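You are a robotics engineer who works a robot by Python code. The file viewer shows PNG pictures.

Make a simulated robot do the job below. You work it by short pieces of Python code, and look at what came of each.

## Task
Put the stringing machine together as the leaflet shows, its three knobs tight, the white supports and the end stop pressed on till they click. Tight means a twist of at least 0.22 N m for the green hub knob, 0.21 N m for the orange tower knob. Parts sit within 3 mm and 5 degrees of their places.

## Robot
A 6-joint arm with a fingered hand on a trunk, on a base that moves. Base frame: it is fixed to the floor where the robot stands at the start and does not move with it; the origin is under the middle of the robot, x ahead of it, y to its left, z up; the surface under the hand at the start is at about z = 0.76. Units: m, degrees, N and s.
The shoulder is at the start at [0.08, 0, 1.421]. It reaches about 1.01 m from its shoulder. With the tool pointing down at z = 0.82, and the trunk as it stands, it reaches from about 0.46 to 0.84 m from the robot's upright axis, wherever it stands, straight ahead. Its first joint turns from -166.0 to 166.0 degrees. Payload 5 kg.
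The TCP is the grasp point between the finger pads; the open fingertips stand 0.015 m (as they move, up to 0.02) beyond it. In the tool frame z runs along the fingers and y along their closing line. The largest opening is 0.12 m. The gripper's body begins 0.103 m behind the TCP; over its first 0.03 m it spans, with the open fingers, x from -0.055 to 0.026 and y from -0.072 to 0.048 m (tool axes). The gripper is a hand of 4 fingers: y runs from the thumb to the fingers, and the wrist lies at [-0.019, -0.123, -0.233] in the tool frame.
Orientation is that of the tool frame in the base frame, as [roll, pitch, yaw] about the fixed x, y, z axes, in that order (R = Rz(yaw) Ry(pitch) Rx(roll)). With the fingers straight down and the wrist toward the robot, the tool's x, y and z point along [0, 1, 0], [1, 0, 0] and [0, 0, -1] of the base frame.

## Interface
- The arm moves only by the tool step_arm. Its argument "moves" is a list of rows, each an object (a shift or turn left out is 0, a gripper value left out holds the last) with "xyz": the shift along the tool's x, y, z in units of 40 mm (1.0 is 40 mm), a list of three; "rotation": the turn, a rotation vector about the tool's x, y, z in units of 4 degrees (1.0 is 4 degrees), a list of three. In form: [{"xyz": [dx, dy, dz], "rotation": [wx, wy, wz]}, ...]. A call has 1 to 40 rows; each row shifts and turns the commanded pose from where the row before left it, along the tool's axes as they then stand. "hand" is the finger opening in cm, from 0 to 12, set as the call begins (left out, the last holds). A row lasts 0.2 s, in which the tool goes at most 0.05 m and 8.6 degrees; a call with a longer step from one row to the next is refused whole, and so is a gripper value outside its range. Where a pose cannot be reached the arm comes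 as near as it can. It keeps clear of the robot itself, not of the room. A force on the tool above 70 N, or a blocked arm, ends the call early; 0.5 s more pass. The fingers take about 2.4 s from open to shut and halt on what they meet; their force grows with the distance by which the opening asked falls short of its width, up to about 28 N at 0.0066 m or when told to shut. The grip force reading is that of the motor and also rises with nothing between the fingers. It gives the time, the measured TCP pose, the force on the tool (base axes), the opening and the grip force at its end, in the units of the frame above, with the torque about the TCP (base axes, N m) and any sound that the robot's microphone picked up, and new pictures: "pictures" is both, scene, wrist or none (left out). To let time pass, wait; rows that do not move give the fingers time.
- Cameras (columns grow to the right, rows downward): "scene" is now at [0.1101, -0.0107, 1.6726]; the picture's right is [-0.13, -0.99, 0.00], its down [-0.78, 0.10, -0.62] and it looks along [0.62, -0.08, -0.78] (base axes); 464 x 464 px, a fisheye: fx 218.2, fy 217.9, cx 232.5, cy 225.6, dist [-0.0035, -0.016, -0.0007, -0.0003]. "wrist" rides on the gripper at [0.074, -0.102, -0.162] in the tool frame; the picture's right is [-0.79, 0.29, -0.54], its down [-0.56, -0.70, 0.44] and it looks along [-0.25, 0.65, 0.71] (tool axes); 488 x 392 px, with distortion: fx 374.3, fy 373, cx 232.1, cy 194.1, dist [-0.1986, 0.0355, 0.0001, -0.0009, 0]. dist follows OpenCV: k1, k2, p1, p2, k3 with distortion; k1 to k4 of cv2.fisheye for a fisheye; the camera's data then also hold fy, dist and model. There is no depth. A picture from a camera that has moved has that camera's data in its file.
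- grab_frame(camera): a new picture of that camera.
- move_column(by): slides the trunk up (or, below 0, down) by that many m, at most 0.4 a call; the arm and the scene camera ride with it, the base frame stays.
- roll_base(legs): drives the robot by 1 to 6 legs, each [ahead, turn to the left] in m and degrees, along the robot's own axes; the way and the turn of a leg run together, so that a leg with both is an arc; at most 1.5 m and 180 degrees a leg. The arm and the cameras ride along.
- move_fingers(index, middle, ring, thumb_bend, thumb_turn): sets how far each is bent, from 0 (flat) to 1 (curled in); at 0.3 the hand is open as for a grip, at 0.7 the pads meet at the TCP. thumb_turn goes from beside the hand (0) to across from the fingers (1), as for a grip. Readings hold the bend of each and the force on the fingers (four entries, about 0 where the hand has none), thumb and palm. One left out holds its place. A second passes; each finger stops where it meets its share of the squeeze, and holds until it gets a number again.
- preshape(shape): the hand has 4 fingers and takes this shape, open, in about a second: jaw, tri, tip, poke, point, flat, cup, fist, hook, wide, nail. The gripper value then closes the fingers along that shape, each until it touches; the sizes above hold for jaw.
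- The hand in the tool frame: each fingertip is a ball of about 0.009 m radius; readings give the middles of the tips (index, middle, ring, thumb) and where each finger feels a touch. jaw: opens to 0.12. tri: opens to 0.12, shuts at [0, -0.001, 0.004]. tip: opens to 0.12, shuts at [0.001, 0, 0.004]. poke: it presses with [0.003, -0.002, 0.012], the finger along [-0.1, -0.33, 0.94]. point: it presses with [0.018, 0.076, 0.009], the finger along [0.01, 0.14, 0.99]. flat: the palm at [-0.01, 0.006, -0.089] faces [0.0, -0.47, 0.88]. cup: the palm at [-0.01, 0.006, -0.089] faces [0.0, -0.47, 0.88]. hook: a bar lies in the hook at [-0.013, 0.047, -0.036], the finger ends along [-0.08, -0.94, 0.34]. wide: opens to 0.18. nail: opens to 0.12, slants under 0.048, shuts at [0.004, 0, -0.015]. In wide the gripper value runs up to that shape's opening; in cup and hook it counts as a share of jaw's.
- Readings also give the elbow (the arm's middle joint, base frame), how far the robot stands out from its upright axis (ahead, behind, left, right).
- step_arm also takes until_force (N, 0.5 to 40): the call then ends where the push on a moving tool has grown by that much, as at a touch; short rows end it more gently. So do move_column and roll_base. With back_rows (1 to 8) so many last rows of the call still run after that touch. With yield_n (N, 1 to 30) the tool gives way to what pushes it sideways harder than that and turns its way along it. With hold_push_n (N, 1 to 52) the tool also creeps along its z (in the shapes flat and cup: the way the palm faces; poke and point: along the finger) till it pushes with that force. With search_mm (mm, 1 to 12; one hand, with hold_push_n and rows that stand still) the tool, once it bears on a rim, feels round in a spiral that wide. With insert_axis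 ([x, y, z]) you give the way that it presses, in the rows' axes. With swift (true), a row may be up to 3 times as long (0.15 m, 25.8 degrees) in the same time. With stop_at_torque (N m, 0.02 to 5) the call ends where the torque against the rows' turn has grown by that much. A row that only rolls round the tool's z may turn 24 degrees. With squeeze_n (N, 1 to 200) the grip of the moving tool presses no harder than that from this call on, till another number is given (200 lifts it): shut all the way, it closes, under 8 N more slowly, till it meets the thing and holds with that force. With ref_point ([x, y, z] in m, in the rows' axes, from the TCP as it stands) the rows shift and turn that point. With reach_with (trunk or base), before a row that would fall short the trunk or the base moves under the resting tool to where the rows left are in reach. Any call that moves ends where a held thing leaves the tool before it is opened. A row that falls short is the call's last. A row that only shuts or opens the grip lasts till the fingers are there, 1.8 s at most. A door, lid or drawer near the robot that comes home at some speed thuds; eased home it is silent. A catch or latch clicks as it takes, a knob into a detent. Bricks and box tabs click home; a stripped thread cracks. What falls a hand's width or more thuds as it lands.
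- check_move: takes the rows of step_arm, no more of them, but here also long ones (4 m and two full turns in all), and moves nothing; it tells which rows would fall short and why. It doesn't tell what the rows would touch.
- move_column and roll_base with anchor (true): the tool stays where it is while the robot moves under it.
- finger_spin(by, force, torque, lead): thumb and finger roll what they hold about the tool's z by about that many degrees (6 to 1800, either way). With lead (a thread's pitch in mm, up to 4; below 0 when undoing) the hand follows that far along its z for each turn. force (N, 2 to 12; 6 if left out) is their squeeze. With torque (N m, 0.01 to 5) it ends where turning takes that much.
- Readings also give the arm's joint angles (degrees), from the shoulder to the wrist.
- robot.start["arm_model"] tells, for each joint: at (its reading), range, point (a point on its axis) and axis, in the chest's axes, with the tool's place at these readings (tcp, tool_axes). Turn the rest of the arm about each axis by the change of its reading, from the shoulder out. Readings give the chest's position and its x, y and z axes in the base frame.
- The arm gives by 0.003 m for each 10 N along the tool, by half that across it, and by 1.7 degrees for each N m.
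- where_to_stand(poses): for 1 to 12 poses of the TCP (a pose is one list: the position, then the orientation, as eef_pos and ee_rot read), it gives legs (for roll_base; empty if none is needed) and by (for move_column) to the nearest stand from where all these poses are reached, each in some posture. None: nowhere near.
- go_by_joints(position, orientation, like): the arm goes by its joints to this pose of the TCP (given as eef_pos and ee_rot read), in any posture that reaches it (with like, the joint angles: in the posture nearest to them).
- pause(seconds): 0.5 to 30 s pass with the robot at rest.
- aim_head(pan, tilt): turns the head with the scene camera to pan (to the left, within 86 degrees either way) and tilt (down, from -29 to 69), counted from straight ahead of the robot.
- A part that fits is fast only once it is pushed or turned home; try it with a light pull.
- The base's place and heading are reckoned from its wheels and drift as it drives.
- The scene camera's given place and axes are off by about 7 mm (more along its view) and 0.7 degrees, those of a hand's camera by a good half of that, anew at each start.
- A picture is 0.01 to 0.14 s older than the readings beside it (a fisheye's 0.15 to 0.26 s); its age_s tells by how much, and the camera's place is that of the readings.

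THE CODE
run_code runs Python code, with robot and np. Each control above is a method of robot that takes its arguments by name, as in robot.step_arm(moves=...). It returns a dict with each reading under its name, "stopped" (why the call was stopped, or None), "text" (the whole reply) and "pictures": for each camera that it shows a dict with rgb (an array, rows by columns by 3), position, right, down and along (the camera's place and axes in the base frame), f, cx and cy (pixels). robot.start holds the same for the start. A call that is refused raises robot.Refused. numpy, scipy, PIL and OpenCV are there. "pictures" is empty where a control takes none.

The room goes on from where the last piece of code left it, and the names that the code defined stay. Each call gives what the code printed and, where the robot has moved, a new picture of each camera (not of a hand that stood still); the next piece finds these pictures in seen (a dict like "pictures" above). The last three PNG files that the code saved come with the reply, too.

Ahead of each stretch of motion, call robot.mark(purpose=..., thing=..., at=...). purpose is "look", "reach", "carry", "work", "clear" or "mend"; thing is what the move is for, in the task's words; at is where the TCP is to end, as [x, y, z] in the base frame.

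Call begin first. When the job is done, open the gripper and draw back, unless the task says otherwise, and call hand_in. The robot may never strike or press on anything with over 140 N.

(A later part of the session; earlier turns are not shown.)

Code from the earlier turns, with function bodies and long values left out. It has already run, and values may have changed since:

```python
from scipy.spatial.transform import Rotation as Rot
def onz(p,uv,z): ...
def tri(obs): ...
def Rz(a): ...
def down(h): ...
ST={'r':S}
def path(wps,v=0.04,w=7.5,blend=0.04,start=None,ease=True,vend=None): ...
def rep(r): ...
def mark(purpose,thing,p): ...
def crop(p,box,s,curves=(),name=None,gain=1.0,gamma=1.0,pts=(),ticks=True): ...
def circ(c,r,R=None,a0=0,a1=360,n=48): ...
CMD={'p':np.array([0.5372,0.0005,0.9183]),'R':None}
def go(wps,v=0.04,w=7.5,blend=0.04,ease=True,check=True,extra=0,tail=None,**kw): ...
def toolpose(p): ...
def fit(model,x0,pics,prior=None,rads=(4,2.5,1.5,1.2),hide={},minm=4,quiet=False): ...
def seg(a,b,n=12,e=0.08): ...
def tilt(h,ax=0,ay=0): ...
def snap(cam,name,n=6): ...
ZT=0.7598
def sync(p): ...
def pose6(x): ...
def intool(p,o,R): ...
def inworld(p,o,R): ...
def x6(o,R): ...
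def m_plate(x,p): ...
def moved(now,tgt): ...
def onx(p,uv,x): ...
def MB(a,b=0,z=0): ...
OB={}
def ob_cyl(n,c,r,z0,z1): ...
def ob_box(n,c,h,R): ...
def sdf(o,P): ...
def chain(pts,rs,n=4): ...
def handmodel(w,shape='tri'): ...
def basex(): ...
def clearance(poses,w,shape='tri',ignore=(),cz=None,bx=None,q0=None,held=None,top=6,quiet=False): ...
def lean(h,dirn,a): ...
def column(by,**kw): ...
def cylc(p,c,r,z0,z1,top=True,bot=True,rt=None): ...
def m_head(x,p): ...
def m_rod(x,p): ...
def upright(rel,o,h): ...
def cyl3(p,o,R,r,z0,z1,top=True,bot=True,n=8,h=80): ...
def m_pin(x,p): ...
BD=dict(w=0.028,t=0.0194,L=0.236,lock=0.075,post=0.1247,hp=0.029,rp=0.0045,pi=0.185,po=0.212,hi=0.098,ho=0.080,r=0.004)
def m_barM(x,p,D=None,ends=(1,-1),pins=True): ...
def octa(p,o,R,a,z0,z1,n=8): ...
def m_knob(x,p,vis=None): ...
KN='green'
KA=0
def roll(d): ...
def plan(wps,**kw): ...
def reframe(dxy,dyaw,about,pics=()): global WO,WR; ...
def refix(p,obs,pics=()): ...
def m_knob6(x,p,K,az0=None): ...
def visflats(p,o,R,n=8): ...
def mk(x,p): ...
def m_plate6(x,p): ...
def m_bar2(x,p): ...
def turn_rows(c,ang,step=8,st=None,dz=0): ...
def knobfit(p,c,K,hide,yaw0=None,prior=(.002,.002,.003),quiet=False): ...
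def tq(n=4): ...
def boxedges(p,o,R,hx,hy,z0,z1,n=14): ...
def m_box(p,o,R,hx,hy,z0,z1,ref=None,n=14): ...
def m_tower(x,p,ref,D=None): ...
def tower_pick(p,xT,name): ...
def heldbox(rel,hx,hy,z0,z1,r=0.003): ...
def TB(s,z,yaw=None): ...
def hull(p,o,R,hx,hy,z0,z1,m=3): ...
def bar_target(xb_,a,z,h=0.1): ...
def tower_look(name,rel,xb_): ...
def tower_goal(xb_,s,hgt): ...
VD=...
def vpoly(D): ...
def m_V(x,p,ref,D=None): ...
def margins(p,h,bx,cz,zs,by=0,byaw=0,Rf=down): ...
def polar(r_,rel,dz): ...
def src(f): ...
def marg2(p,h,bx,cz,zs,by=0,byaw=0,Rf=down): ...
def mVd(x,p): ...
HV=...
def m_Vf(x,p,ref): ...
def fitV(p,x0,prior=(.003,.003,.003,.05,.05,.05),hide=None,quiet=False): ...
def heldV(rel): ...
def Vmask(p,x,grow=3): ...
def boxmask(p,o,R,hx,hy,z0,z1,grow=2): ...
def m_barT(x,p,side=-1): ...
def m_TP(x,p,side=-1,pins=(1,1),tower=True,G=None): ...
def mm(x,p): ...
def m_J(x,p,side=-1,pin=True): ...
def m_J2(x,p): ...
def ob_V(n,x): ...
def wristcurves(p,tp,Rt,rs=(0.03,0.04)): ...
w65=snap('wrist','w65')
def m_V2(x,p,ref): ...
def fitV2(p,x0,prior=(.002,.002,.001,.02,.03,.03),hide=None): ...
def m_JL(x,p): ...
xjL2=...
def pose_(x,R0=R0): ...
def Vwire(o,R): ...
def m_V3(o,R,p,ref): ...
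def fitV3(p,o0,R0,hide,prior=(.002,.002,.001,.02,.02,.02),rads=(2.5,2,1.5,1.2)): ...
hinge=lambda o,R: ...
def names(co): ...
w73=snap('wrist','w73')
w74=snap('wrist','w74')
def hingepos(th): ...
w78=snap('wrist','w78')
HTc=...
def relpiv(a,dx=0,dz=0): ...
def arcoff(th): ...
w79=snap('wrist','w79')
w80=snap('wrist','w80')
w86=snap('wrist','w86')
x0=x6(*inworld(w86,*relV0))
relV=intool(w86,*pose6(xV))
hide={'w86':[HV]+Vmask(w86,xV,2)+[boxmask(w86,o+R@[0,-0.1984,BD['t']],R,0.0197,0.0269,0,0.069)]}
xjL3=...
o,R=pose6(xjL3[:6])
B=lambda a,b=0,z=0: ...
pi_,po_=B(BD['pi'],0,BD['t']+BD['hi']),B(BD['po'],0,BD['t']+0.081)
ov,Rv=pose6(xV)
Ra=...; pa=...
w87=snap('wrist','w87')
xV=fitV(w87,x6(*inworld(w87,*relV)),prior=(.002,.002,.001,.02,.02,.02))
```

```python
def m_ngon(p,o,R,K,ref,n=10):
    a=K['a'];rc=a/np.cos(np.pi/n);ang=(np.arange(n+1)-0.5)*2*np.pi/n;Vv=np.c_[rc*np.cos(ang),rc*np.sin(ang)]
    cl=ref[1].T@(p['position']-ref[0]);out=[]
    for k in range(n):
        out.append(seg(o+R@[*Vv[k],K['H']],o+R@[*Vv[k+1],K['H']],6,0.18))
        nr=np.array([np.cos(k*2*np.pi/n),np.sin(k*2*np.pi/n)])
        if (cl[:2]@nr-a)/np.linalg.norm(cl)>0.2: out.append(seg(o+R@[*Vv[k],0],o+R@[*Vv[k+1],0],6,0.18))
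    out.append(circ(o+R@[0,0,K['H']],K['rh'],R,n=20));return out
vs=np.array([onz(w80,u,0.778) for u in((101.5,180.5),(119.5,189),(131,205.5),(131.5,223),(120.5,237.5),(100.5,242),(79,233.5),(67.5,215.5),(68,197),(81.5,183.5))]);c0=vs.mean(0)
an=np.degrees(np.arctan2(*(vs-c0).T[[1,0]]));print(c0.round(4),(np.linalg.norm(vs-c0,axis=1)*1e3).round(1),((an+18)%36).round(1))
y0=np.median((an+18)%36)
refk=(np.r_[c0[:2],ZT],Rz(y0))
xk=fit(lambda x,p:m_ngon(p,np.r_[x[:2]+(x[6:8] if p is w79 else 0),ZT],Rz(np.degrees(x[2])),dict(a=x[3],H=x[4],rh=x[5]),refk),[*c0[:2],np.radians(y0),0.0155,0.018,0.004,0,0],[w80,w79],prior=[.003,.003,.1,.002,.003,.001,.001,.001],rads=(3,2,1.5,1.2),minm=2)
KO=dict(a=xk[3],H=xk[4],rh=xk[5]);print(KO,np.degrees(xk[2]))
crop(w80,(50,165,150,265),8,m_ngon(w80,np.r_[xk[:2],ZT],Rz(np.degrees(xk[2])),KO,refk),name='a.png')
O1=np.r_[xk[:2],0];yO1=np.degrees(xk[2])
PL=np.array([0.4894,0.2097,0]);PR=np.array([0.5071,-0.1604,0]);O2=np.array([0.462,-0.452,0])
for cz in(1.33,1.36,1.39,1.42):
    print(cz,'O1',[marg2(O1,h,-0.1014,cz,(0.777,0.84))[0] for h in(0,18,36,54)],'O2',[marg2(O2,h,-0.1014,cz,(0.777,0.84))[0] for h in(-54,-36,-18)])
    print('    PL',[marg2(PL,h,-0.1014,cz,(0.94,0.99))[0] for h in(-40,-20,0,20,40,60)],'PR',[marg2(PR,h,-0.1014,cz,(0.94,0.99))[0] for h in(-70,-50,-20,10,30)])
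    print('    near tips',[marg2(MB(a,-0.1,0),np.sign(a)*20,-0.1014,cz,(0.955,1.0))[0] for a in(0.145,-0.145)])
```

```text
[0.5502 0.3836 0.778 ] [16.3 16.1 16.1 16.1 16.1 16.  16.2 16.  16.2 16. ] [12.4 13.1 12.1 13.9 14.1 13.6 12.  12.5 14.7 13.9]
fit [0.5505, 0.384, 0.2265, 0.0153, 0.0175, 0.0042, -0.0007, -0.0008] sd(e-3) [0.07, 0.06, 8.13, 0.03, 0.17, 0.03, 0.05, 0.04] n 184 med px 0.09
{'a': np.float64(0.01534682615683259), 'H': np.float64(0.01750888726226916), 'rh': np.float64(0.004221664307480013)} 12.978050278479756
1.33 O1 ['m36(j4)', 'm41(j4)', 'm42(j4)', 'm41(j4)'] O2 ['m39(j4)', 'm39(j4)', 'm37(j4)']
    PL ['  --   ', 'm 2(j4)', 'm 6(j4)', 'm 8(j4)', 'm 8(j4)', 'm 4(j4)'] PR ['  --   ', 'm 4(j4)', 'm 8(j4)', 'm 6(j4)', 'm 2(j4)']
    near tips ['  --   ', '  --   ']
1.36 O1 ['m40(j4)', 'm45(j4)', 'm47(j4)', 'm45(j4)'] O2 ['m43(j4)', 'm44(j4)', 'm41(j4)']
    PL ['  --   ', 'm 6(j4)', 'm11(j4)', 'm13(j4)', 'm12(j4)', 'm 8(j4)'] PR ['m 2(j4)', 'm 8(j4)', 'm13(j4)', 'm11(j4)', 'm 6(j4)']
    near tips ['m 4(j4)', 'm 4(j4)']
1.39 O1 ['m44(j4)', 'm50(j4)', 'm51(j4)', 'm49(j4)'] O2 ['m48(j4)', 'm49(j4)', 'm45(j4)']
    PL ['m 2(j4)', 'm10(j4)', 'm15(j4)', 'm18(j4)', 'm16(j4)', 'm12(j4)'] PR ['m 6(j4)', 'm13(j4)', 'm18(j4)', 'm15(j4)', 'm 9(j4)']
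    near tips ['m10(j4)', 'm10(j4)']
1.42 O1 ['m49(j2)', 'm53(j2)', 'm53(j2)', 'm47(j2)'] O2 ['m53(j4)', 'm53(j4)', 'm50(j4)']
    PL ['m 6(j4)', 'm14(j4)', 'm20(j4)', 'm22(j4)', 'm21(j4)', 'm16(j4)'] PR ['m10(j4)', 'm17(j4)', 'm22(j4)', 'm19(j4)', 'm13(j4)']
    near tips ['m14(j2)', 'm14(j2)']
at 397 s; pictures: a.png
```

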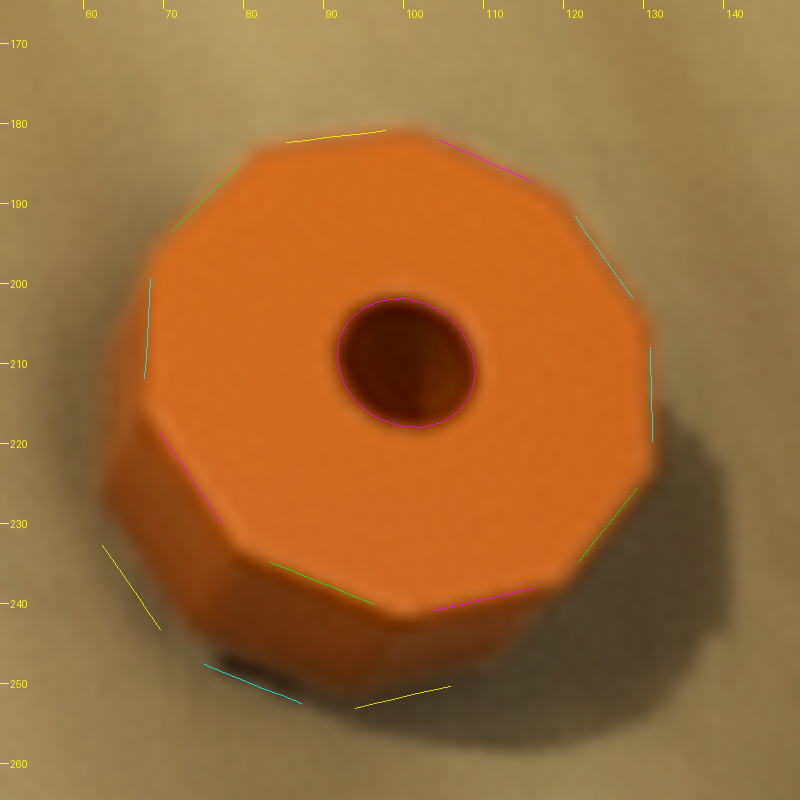

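```python
sync(w87)
xVL=np.r_[0.4885,0.2235,0.9140,0,0,np.radians(-87.4)];ob_V('VL',xVL)
mark('clear','black V-arm (left)',CMD['p']+[0,0,0.05])
go([(CMD['p']+[0,0,0.0003],None)],ease=False,extra=2,hand=7.2)
w88=snap('wrist','w88')
p0=CMD['p'].copy()
wps=[(p0+[0,0,0.05],down(-86)),(np.array([0.52,0.30,0.985]),down(-40)),(O1+[0,0,0.965],down(yO1))]
poses=path(wps,0.04,7.5,0.03,start=(CMD['p'],CMD['R']))
q,err,best=clearance(poses,0.072);assert err<1e-3
clearance([(O1+[0,0,z],down(yO1)) for z in(0.87,0.832)],0.12,shape='tip',cz=1.42,q0=q)
clearance([(O1+[0,0,z],down(yO1)) for z in(0.81,0.777)],0.046,shape='tip',cz=1.42,q0=q,ignore=('table','orange1'))
mark('reach','orange tower knob (left)',O1+[0,0,0.777])
go(wps,v=0.04,w=7.5,blend=0.03)
rep(robot.preshape(shape='tip'))
column(-0.133)
w89=snap('wrist','w89');s89=snap('scene','s89')
crop(w88,(80,70,300,385),3,name='a.png',gamma=0.6)
crop(w89,(130,230,260,360),6,m_ngon(w89,O1+[0,0,ZT],Rz(yO1),KO,refk),name='b.png')
```

```text
t=398.6 p [0.4897, 0.2227, 0.9275] h -86.8 tilt [0.3, 0.3] F [0.2, -0.9, 0.3] M [0.03, 0.0, 0.03] w 0.0718 ff [0.1, 0.0, 0.0, 0.0, 0.0, 0.0] cz 1.5529  {'mean force': [-0.5, 0.1, 0.08], "joints allow a turn about the tool's z of": [20.0, -220.0]}
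   read-cmd mm [1.1, 0.2, -1.0] deg [0.04, 0.54, 0.05]
ik err 0.0000 elbow x 0.25 q [-36.0, 28.0, 66.0, -16.0, -60.0, 27.0] min margin 6 step 8 | VLc-thumb 13mm@0, pin_iL-finger 18mm@0, VLw1-finger 24mm@0, pin_oL-thumb 24mm@0, towerL-finger 25mm@0, VLw-1-finger 25mm@0
ik err 0.0000 elbow x 0.26 q [-36.0, 28.0, 66.0, -16.0, -60.0, 27.0] min margin 49 step 6 | white2-finger 22mm@1, holder-finger 56mm@1, table-finger 58mm@1, orange1-finger 63mm@1, white1-thumb 69mm@1, VLc-palm 73mm@1
ik err 0.0000 elbow x 0.26 q [-36.0, 30.0, 54.0, -18.0, -50.0, 31.0] min margin 52 step 7 | white2-finger 13mm@1, VLc-arm 56mm@1, towerL-arm 63mm@1, holder-finger 68mm@1, pin_oL-arm 69mm@1, white1-thumb 69mm@1
t=402.5 p [0.5526, 0.3843, 0.9647] h 13.0 tilt [-0.2, 0.1] F [0.4, 0.9, -0.2] M [-0.02, 0.04, 0.01] w 0.0718 ff [0.0, 0.0, 0.1, 0.0, 0.0, 0.1] cz 1.5528  {"joints allow a turn about the tool's z of": [50.0, -80.0]}
   read-cmd mm [2.0, 0.3, -0.3] deg [-0.22, 0.05, -0.01]
t=403.4 p [0.5523, 0.3843, 0.9648] h 13.0 tilt [-0.2, -0.0] F [-0.1, 0.5, -0.5] M [0.01, 0.0, 0.01] w 0.1121 ff [0.1, 0.0, 0.0, 0.0, 0.0, 0.0] cz 1.5529  
t=405.6 p [0.5525, 0.3841, 0.8322] h 13.0 tilt [-0.2, -0.0] F [0.4, 0.1, 0.8] M [-0.01, -0.02, -0.06] w 0.1093 ff [0.0, 0.0, 0.0, 0.0, 0.0, 0.0] cz 1.4198  
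   read-cmd mm [1.4, 0.0, 0.3]
at 406 s; pictures: scene, wrist, a.png, b.png
```

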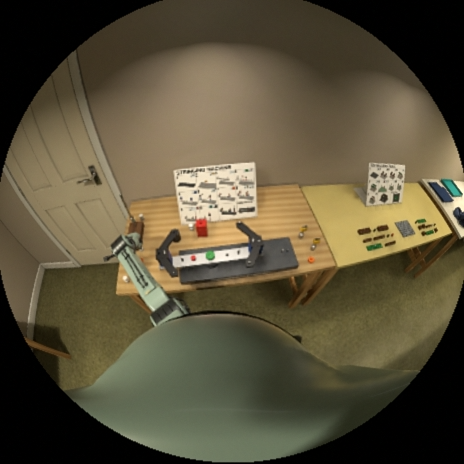

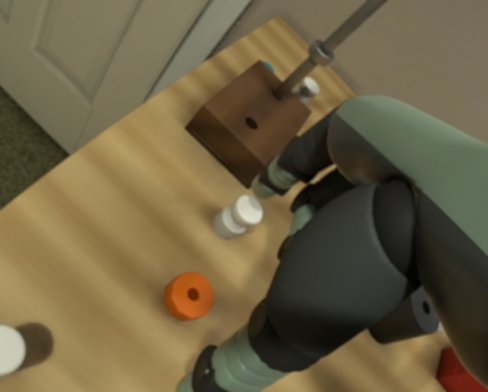

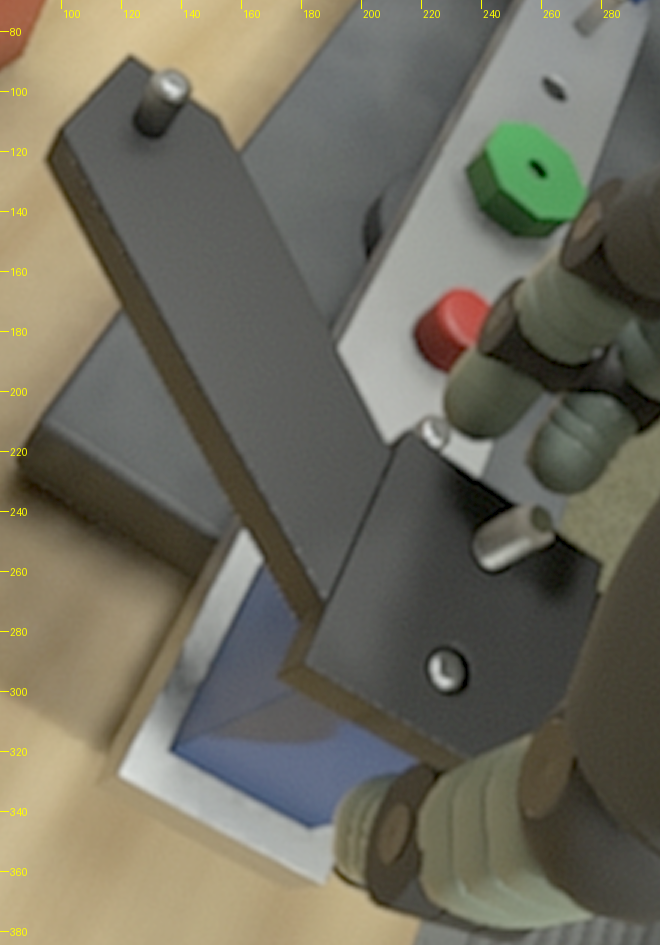

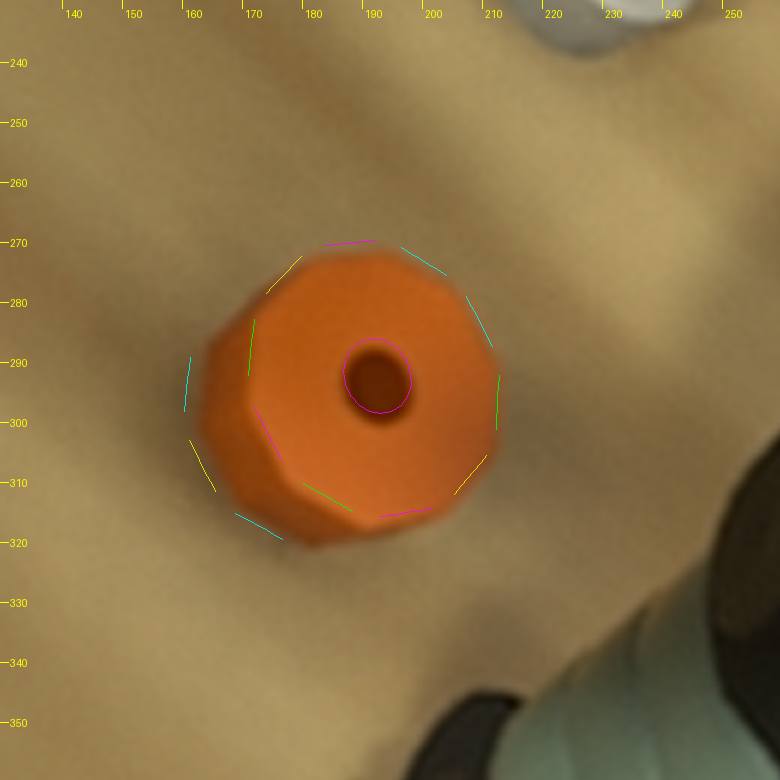

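```python
KO['z0']=0.0045
def m_ngon(p,o,R,K,ref,n=10):
    a=K['a'];rc=a/np.cos(np.pi/n);ang=(np.arange(n+1)-0.5)*2*np.pi/n;Vv=np.c_[rc*np.cos(ang),rc*np.sin(ang)]
    cl=ref[1].T@(p['position']-ref[0]);out=[]
    for k in range(n):
        out.append(seg(o+R@[*Vv[k],K['H']],o+R@[*Vv[k+1],K['H']],6,0.18))
        nr=np.array([np.cos(k*2*np.pi/n),np.sin(k*2*np.pi/n)])
        if (cl[:2]@nr-a)/np.linalg.norm(cl)>0.2: out.append(seg(o+R@[*Vv[k],K['z0']],o+R@[*Vv[k+1],K['z0']],6,0.18))
    out.append(circ(o+R@[0,0,K['H']],K['rh'],R,n=20));return out
def fitK(p,o0,R0k,hide=(),prior=(.003,.003,.0003,.003,.003,.15),rads=(3,2,1.5,1.2),quiet=False):
    ps=lambda x:(o0+x[:3],Rot.from_rotvec([x[3],x[4],0]).as_matrix()@R0k@Rz(np.degrees(x[5])))
    x=fit(lambda x,q:m_ngon(q,*ps(x),KO,(o0,R0k)),np.zeros(6),[p],prior=prior,hide={p['name']:list(hide)},rads=rads,minm=1.5,quiet=quiet)
    return ps(x)
ok_,Rk=fitK(w89,O1+[0,0,ZT],Rz(yO1));hk=np.degrees(np.arctan2(Rk[1,0],Rk[0,0]));print(ok_.round(4),hk)
sync(w89)
G=np.r_[ok_[:2],0];Rg=tilt(hk,-0.6,0)
go([(G+[0,0,0.812],Rg)],v=0.004,hand=4.4)
go([(G+[0,0,0.7772],Rg)],v=0.008)
w90=snap('wrist','w90')
ok_,Rk=fitK(w90,ok_,Rk,[HTc[0]]);rl=intool(w90,ok_,Rk);print(rl[0].round(4),ST['r']['fingertips'])
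crop(w90,(170,190,300,350),6,m_ngon(w90,ok_,Rk,KO,(ok_,Rk)),name='a.png')
```

```text
fit [-0.001, -0.0007, 0.0001, -0.0005, -0.0006, -0.001] sd(e-3) [0.15, 0.09, 0.26, 2.88, 2.76, 16.95] n 98 med px 0.05
[0.5495 0.3833 0.7599] 12.91893590787365
t=410.2 p [0.5492, 0.3828, 0.8136] h 13.0 tilt [0.1, -0.5] F [-0.7, 0.4, -0.3] M [0.04, 0.01, 0.0] w 0.0437 ff [0.0, 0.0, 0.1, 0.1, 0.0, 0.0] cz 1.4198  {"joints allow a turn about the tool's z of": [50.0, -80.0]}
   read-cmd mm [-0.3, -0.6, 1.6] deg [-0.02, 0.1, 0.05]
t=411.9 p [0.5488, 0.3837, 0.7757] h 13.0 tilt [0.1, -0.5] F [0.7, 0.4, 1.1] M [0.04, 0.04, 0.01] w 0.0433 ff [0.0, 0.0, 0.0, 0.1, 0.7, 0.1] cz 1.4198  {'touch': [None, None, None, [0.0051, -0.0373, 0.0161]], "joints allow a turn about the tool's z of": [40.0, -60.0]}
   read-cmd mm [-0.7, 0.3, -1.5] deg [-0.02, 0.1, 0.05]
fit [0.0003, 0.0005, 0.0001, 0.0006, -0.0007, 0.0129] sd(e-3) [0.19, 0.1, 0.23, 2.81, 2.67, 16.28] n 97 med px 0.11
[-0.0002  0.0006  0.0158] [[0.0003, 0.0314, 0.0052], [-0.012, -0.0046, -0.056], [-0.0331, -0.0078, -0.0652], [-0.0001, -0.0328, 0.0042]]
at 412 s; pictures: scene, wrist, a.png
```

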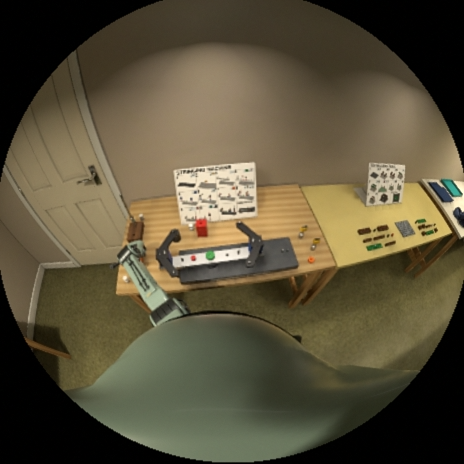

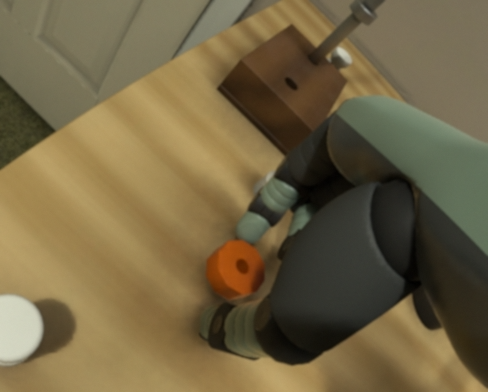

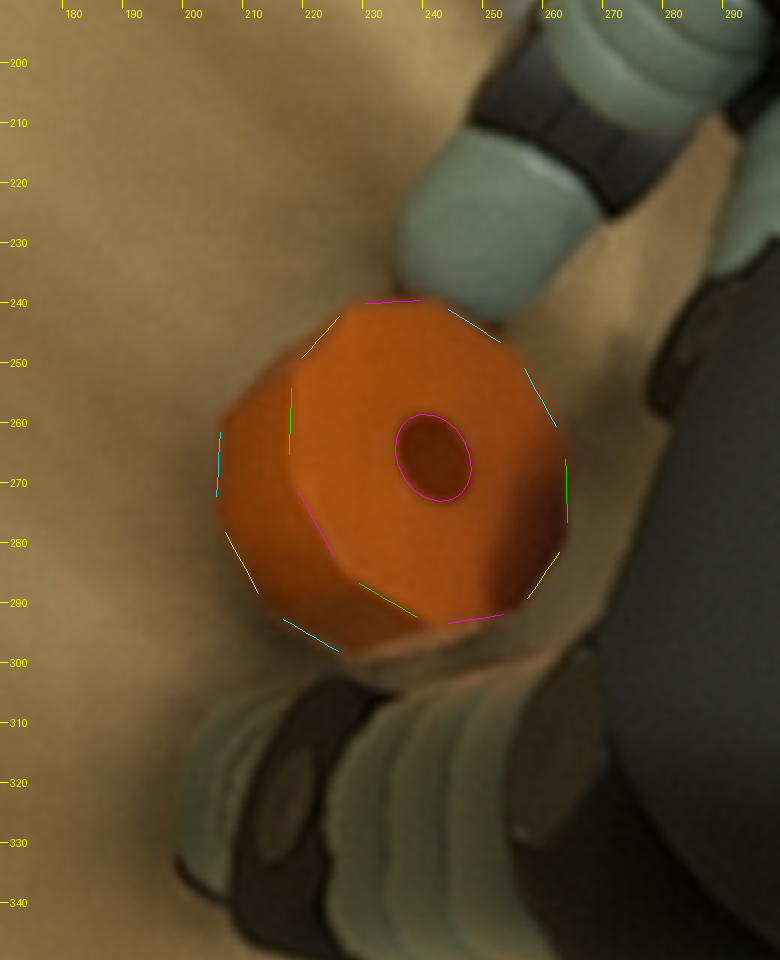

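```python
sync(w90)
go([(CMD['p']+[0,0,0.0013],None)],ease=False,extra=5,hand=0,squeeze_n=10)
assert 0.026<ST['r']['width']<0.033
del OB['orange1']
w91=snap('wrist','w91')
HKo=[[(196,392),(199,315),(212,292),(236,289),(266,286),(274,255),(262,252),(248,249),(232,240),(234,215),(250,195),(275,155),(335,100),(488,100),(488,392)]]
ok_,Rk=fitK(w91,ok_,Rk,HKo,prior=(.002,.002,.0005,.02,.02,.1));relK=intool(w91,ok_,Rk);print(relK[0].round(4),relK[1][:,2].round(3))
pt,Rt=upright(relK,PL+[0,0,0.963],45)
mark('carry','orange tower knob (left)',pt-[0,0,0.03])
p0=CMD['p'].copy()
wps=[(p0+[-0.005,-0.01,0.10],down(20)),(np.array([0.525,0.32,0.985]),down(32)),(pt,Rt)]
poses=path(wps,0.04,7.5,0.04,start=(CMD['p'],CMD['R']))
q,err,best=clearance(poses,0.03,shape='tip',held=heldbox(relK,0.016,0.016,0,0.018),ignore=('table',));assert err<1e-3 and min(v[0] for v in best.values())>0.008
go(wps,v=0.04,w=7.5,blend=0.04)
w92=snap('wrist','w92');s92=snap('scene','s92')
ok_,Rk=fitK(w92,*inworld(w92,*relK),HKo,prior=(.001,.001,.0005,.02,.02,.05));relK=intool(w92,ok_,Rk);print(relK[0].round(4),relK[1][:,2].round(3))
crop(w92,(120,190,300,370),5.5,m_ngon(w92,ok_,Rk,KO,(ok_,Rk))+m_V(xVL,w92,pose6(xVL))+cyl3(w92,PL,np.eye(3),0.0036,0.925,0.941),name='a.png',gamma=0.7)
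```

```text
t=413.6 p [0.5502, 0.3823, 0.7773] h 13.0 tilt [0.1, -0.5] F [0.2, -0.4, -0.5] M [-0.02, -0.04, 0.0] w 0.0279 ff [8.4, 0.0, 0.0, 0.0, 8.4, 0.0] cz 1.4198  {'mean force': [-0.07, -0.22, -0.02], 'touch': [[0.0019, 0.0168, 0.0047], None, None, [0.0012, -0.0161, 0.0032]], "joints allow a turn about the tool's z of": [40.0, -70.0]}
   read-cmd mm [1.2, -1.6, 0.1] deg [-0.06, -0.0, 0.03]
fit [-0.0002, -0.0007, 0.0002, -0.0023, 0.0066, 0.0048] sd(e-3) [0.33, 0.2, 0.37, 9.35, 7.56, 20.23] n 71 med px 0.10
[ 0.0005 -0.0004  0.0168] [ 0.003  0.014 -1.   ]
ik err 0.0000 elbow x 0.23 q [-14.0, 17.0, 110.0, 19.0, -93.0, -25.0] min margin 22 step 8 | pin_iL-HELD 20mm@10, white2-finger 26mm@0, VLc-HELD 35mm@10, VLw1-HELD 35mm@10, VLw-1-HELD 35mm@10, pin_oL-HELD 38mm@10
t=416.3 p [0.4895, 0.2097, 0.9813] h 44.9 tilt [0.8, -0.4] F [1.2, 0.6, -0.4] M [0.04, 0.01, 0.04] w 0.0277 ff [8.8, 0.0, 0.1, 0.0, 8.8, 0.0] cz 1.4198  {'touch': [[0.0018, 0.0159, 0.0052], None, None, [0.0017, -0.016, 0.0036]], "joints allow a turn about the tool's z of": [100.0, -60.0]}
   read-cmd mm [-0.4, 0.3, 1.5] deg [0.18, 0.03, -0.13]
fit [-0.0009, -0.0001, 0.0009, -0.0191, -0.003, -0.0275] sd(e-3) [0.31, 0.18, 0.33, 10.82, 5.94, 18.59] n 67 med px 0.14
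[ 0.001  -0.0011  0.0158] [ 0.018  0.025 -1.   ]
at 416 s; pictures: scene, wrist, a.png
```

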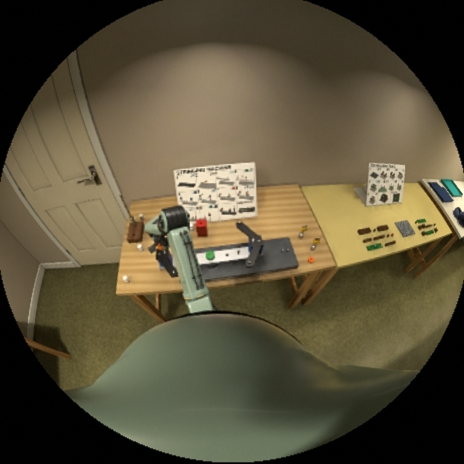

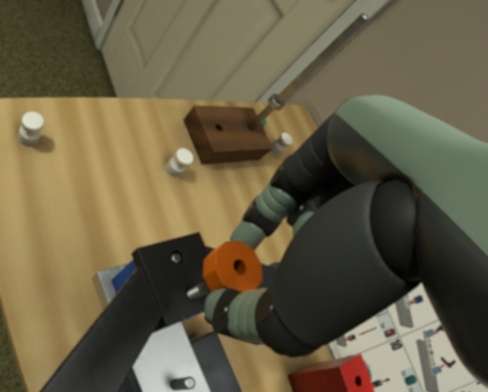

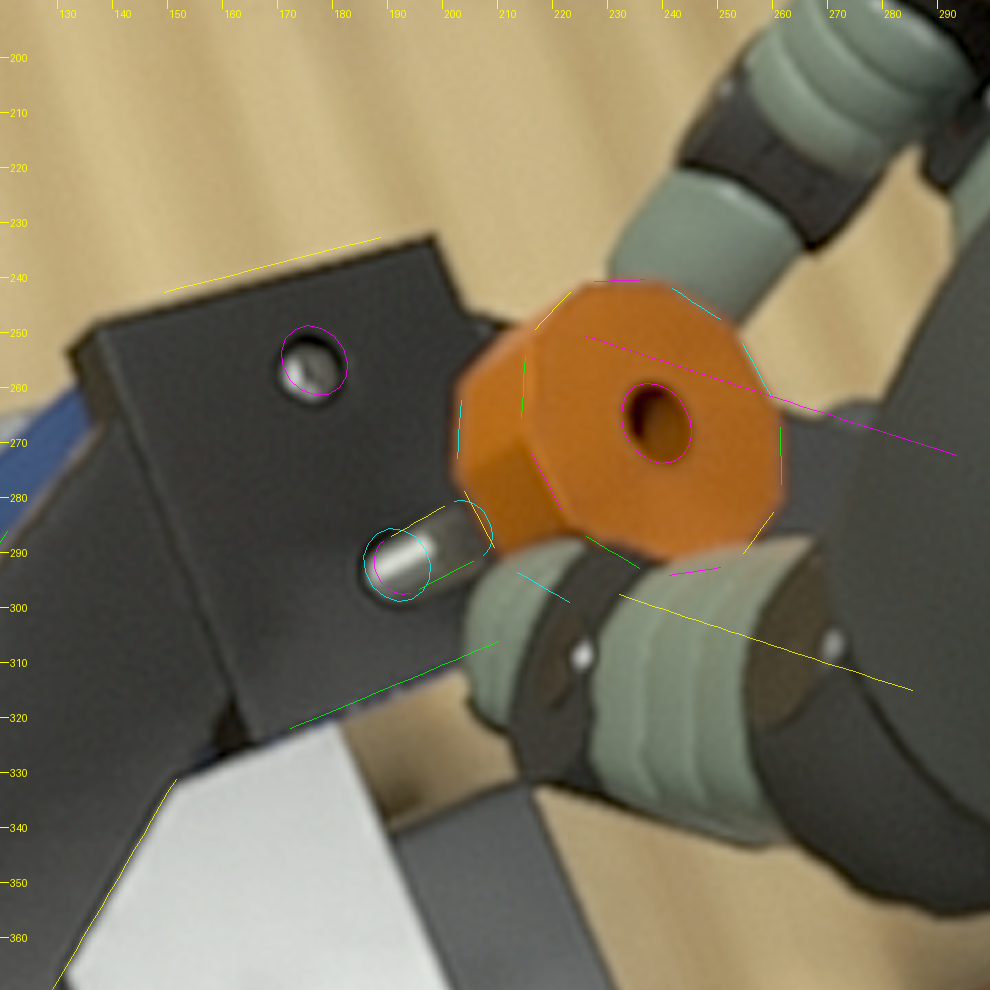

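```python
KMASK=[[(199,262),(203,254),(225,237),(245,237),(266,262),(266,290),(210,294),(200,280)]]
def pin_look(p,xV0,hide):
    ref=pose6(xV0)
    xv=fit(lambda x,q:m_V(x,q,ref),xV0,[p],prior=[.003,.003,.0015,.004,.004,.03],hide={p['name']:hide},rads=(3,2,1.5,1.2),minm=2)
    o,R=pose6(xv);c=o+R@[0.0136,0,VD['T']]
    xp_=fit(lambda x,q:cyl3(q,c+[x[0],x[1],0],np.eye(3),x[2],0.0003,0.013,top=False,bot=True,n=10),[0,0,0.0038],[p],prior=[.0005,.0005,.0003],hide={p['name']:hide},rads=(1.5,1.2,1.0),minm=2)
    pc=c+[xp_[0],xp_[1],0];print('V',xv[:3].round(4),np.degrees(xv[3:]).round(2),'hole',c.round(4),'pin',pc.round(4))
    return xv,pc,xp_[2]
xv,pc,rp_=pin_look(w92,xVL,HKo+KMASK)
crop(w92,(160,235,240,315),12,m_V(xv,w92,pose6(xv))+cyl3(w92,pc,np.eye(3),rp_,0,0.0165),name='a.png',gamma=0.55)
print('knob',ok_.round(4),Rk[:,2].round(3))
```

```text
fit [0.4888, 0.2224, 0.9135, -0.0022, -0.0115, -1.531] sd(e-3) [0.19, 0.07, 0.28, 3.82, 2.81, 0.96] n 118 med px 0.13
fit [-0.0009, -0.0004, 0.0034] sd(e-3) [0.13, 0.06, 0.07] n 39 med px 0.28
V [0.4888 0.2224 0.9135] [ -0.13  -0.66 -87.72] hole [0.4893 0.2088 0.9242] pin [0.4884 0.2084 0.9242]
knob [0.488  0.2095 0.9652] [-0.002  0.017  1.   ]
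at 416 s; pictures: a.png
```

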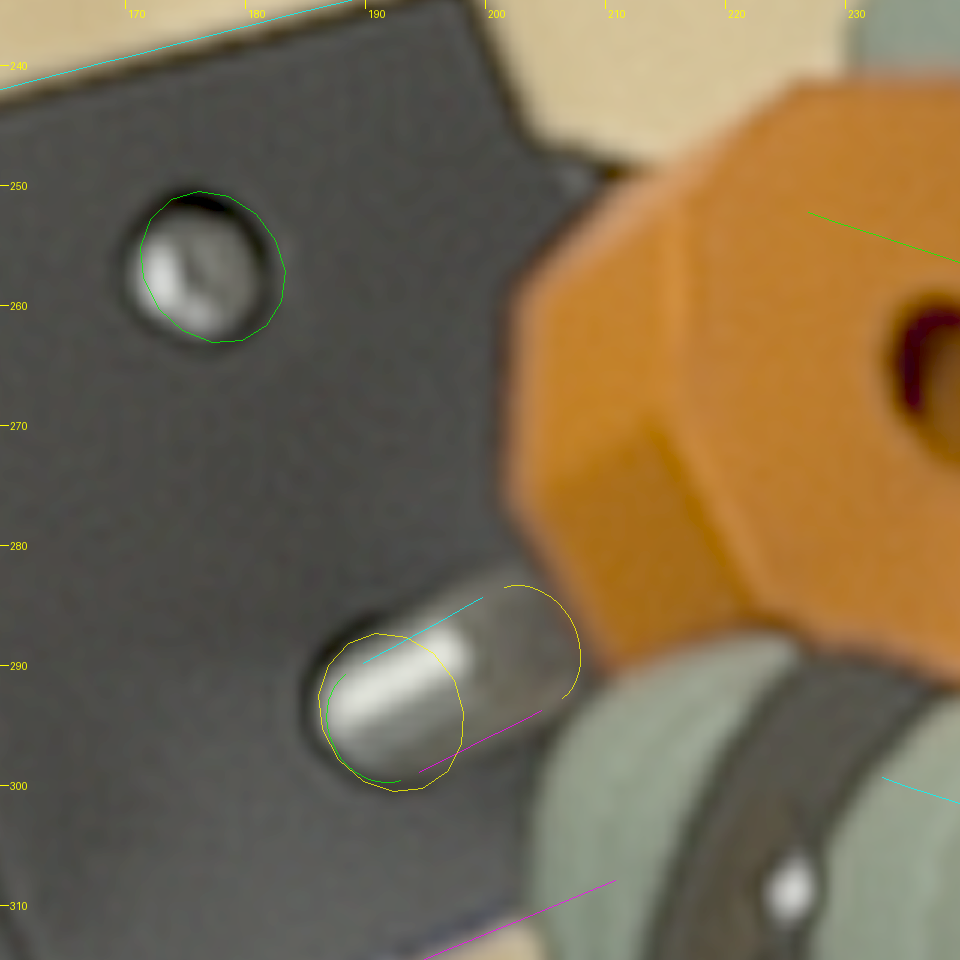

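```python
pc=onz(w92,(191.3,293.3),0.9242);print('pin',pc.round(4))
tp,Rt=toolpose(w92)
o0,R0k=inworld(w92,np.array([0.0005,-0.0004,0.0168]),relK[1])
ok_,Rk=fitK(w92,o0,R0k,HKo,prior=(.001,.001,.0001,.01,.01,.03));relK=intool(w92,ok_,Rk);print(relK[0].round(4),relK[1][:,2].round(3),ok_.round(4),Rk[:,2].round(3))
sync(w92)
Rn=Rot.align_vectors([[0,0,1]],[Rk[:,2]*[.6,.6,1]])[0].as_matrix()@Rk
pa,Ra=moved((ok_,Rk),(np.r_[pc[:2],0.946],Rn))
go([(pa+[0,0,0.004],Ra),(pa,Ra)],v=0.007,blend=0.002)
w93=snap('wrist','w93')
ok_,Rk=fitK(w93,*inworld(w93,*relK),HKo,prior=(.001,.001,.0001,.005,.005,.03))
xv2=fit(lambda x,q:m_V(x,q,pose6(xv)),xv,[w93],prior=[.002,.002,.0005,.002,.002,.005],hide={'w93':HKo+KMASK},rads=(2.5,2,1.5,1.2),minm=2)
print('knob',ok_.round(4),'pin',(pc+xv2[:3]-xv[:3]).round(4))
crop(w93,(150,210,280,340),7,m_V(xv2,w93,pose6(xv))+m_ngon(w93,ok_,Rk,KO,(ok_,Rk)),name='a.png',gamma=0.55)
```

```text
pin [0.4887 0.2094 0.9242]
fit [-0.0001, -0.0001, 0.0001, -0.007, -0.006, -0.0111] sd(e-3) [0.12, 0.13, 0.1, 7.73, 4.76, 16.21] n 69 med px 0.17
[ 0.0005 -0.0005  0.0167] [ 0.027  0.026 -0.999] [0.4888 0.2095 0.9643] [-0.008  0.024  1.   ]
t=417.5 p [0.4895, 0.2086, 0.9616] h 44.8 tilt [1.6, -0.0] F [-0.8, 0.6, 0.1] M [-0.01, -0.0, 0.02] w 0.0277 ff [8.8, 0.0, 0.0, 0.0, 8.9, 0.0] cz 1.4198  {'touch': [[0.0029, 0.0156, 0.005], None, None, [0.0021, -0.0155, 0.0035]], "joints allow a turn about the tool's z of": [100.0, -70.0]}
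   read-cmd mm [0.1, -0.3, -1.1] deg [-0.05, 0.13, 0.01]
fit [0.0001, 0.0, 0.0001, -0.0001, -0.0045, 0.0043] sd(e-3) [0.11, 0.09, 0.1, 4.65, 3.87, 17.52] n 68 med px 0.19
fit [0.4895, 0.2227, 0.9133, -0.0028, -0.0127, -1.5302] sd(e-3) [0.21, 0.1, 0.3, 1.98, 1.87, 0.9] n 100 med px 0.11
knob [0.4892 0.2091 0.9449] pin [0.4894 0.2097 0.9241]
at 418 s; pictures: scene, wrist, a.png
```

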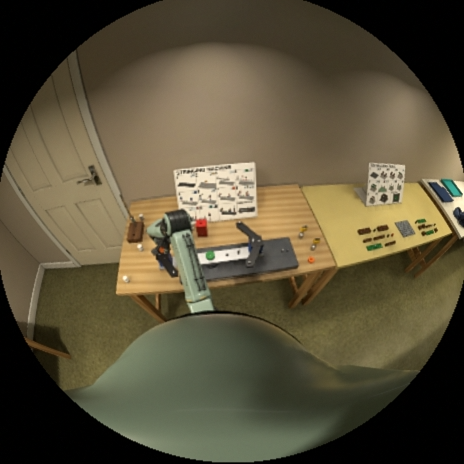

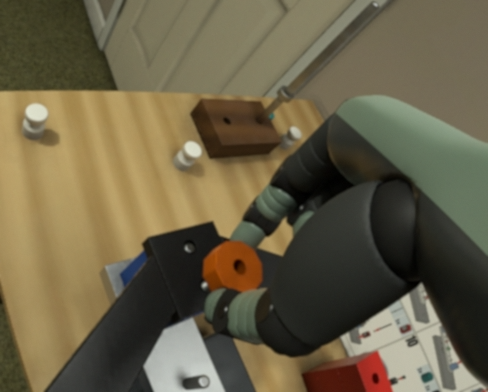

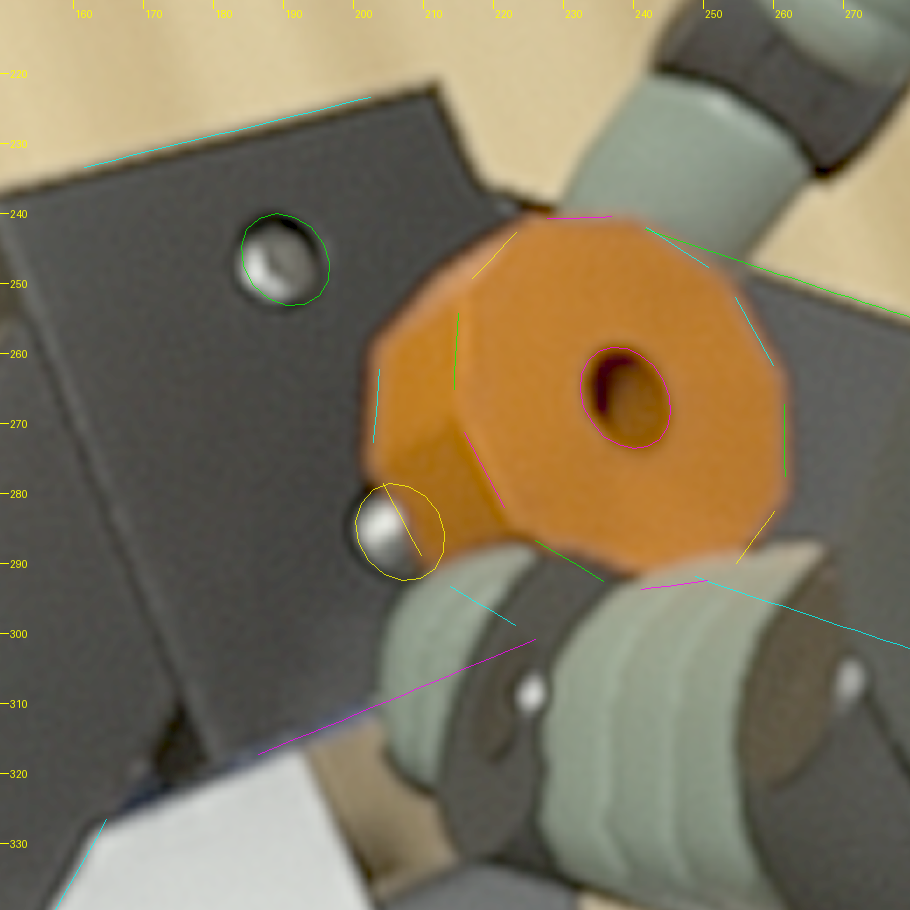

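```python
pa=CMD['p']+[0.0002,0.0005,0]
Ra=Rot.from_rotvec([-0.008,0,0]).as_matrix()@CMD['R']
r=go([(pa+[0,0,-0.002],Ra),(pa+[0,0,-0.022],Ra)],v=0.0015,ease=False,blend=0.0005,until_force=3.5)
w94=snap('wrist','w94')
ok_,Rk=fitK(w94,*inworld(w94,*relK),HKo,prior=(.001,.001,.0003,.03,.03,.03));print(ok_.round(4),Rk[:,2].round(3))
crop(w94,(150,210,280,340),7,m_ngon(w94,ok_,Rk,KO,(ok_,Rk)),name='a.png',gamma=0.55)
```

```text
t=419.2 p [0.491, 0.2089, 0.9572] h 44.9 tilt [1.1, 0.1] F [0.9, -0.9, -0.7] M [0.03, 0.01, 0.01] w 0.0279 ff [9.4, 0.0, 0.0, 0.1, 9.0, 0.0] cz 1.4198 STOP:stopped in row 6: the force on the tool changed by as much as was asked; the commanded pose now lies on the row's line, as far along as the tool got {'touch': [[0.0011, 0.0168, 0.0048], None, None, [0.0015, -0.0157, 0.0027]], "joints allow a turn about the tool's z of": [100.0, -70.0], 'stopped in row 6': "the force on the tool changed by as much as was asked; the commanded pose now lies on the row's line, as far along as the tool got"}
fit [0.0002, -0.0002, 0.0006, -0.0291, -0.0328, -0.0137] sd(e-3) [0.25, 0.19, 0.25, 11.72, 5.75, 16.72] n 70 med px 0.21
[0.4902 0.2089 0.9408] [-0.033  0.048  0.998]
at 419 s; pictures: scene, wrist, a.png
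```

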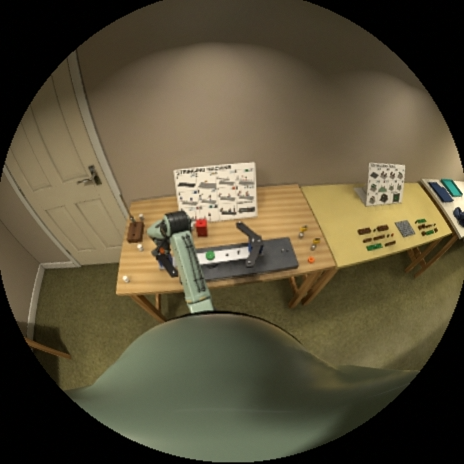

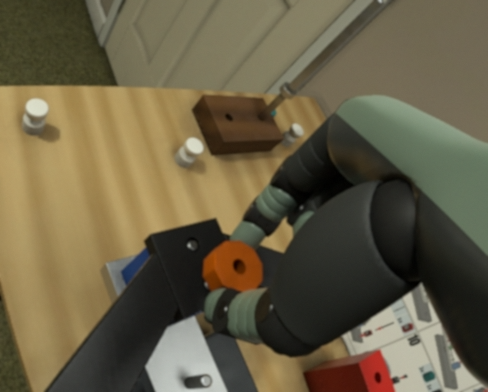

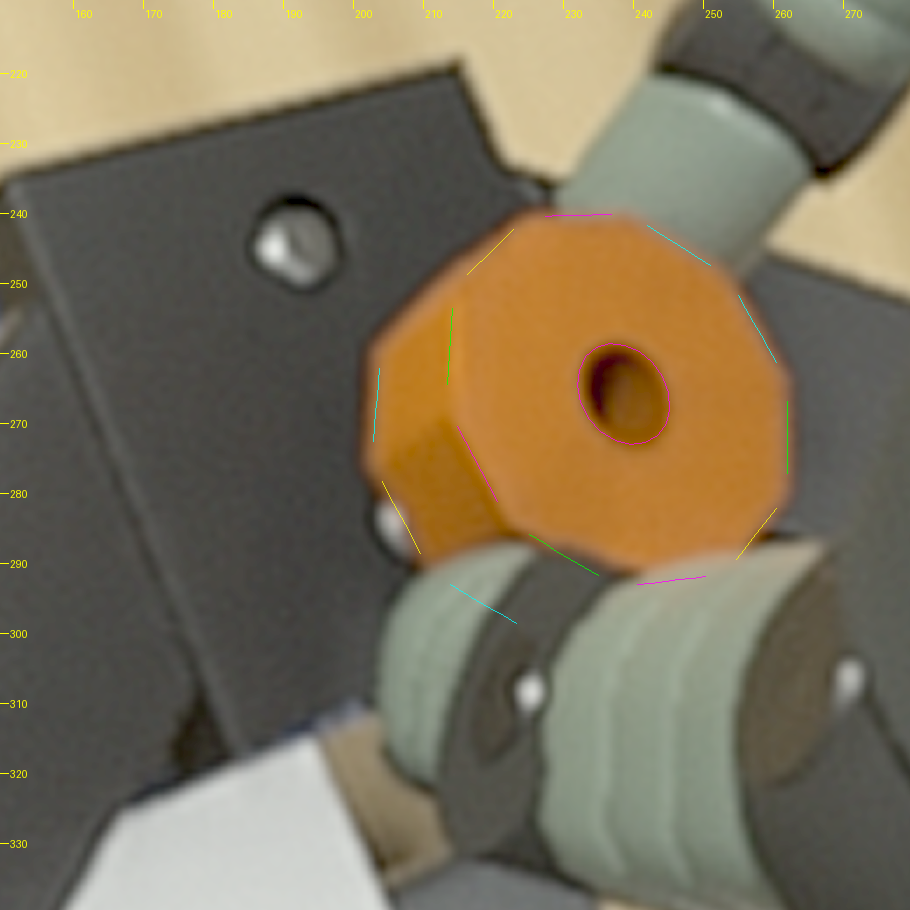

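```python
xv3=fit(lambda x,q:m_V(x,q,pose6(xv)),xv2,[w94],prior=[.002,.002,.0008,.002,.002,.005],hide={'w94':HKo+KMASK},rads=(2.5,2,1.5,1.2),minm=2)
ok3,Rk3=fitK(w94,*inworld(w94,*relK),HKo,prior=(.001,.001,.0001,.003,.003,.03))
print('knob',ok3.round(4),'pin',(pc+xv3[:3]-xv[:3]).round(4))
# pin top from the earlier, unobstructed pictures
crop(w88,(215,220,285,310),10,name='a.png',gamma=0.6)
crop(w73,(145,220,205,275),14,name='b.png',gamma=0.7)
crop(w74,(185,190,250,250),14,name='c.png',gamma=0.7)
```

```text
fit [0.4899, 0.2226, 0.9137, -0.0032, -0.0137, -1.5292] sd(e-3) [0.24, 0.1, 0.32, 1.98, 1.89, 0.92] n 97 med px 0.10
fit [0.0001, 0.0002, 0.0001, -0.0007, -0.0037, -0.0217] sd(e-3) [0.1, 0.07, 0.1, 2.93, 2.82, 18.98] n 68 med px 0.35
knob [0.4901 0.2093 0.9403] pin [0.4898 0.2096 0.9244]
at 419 s; pictures: a.png, b.png, c.png
```

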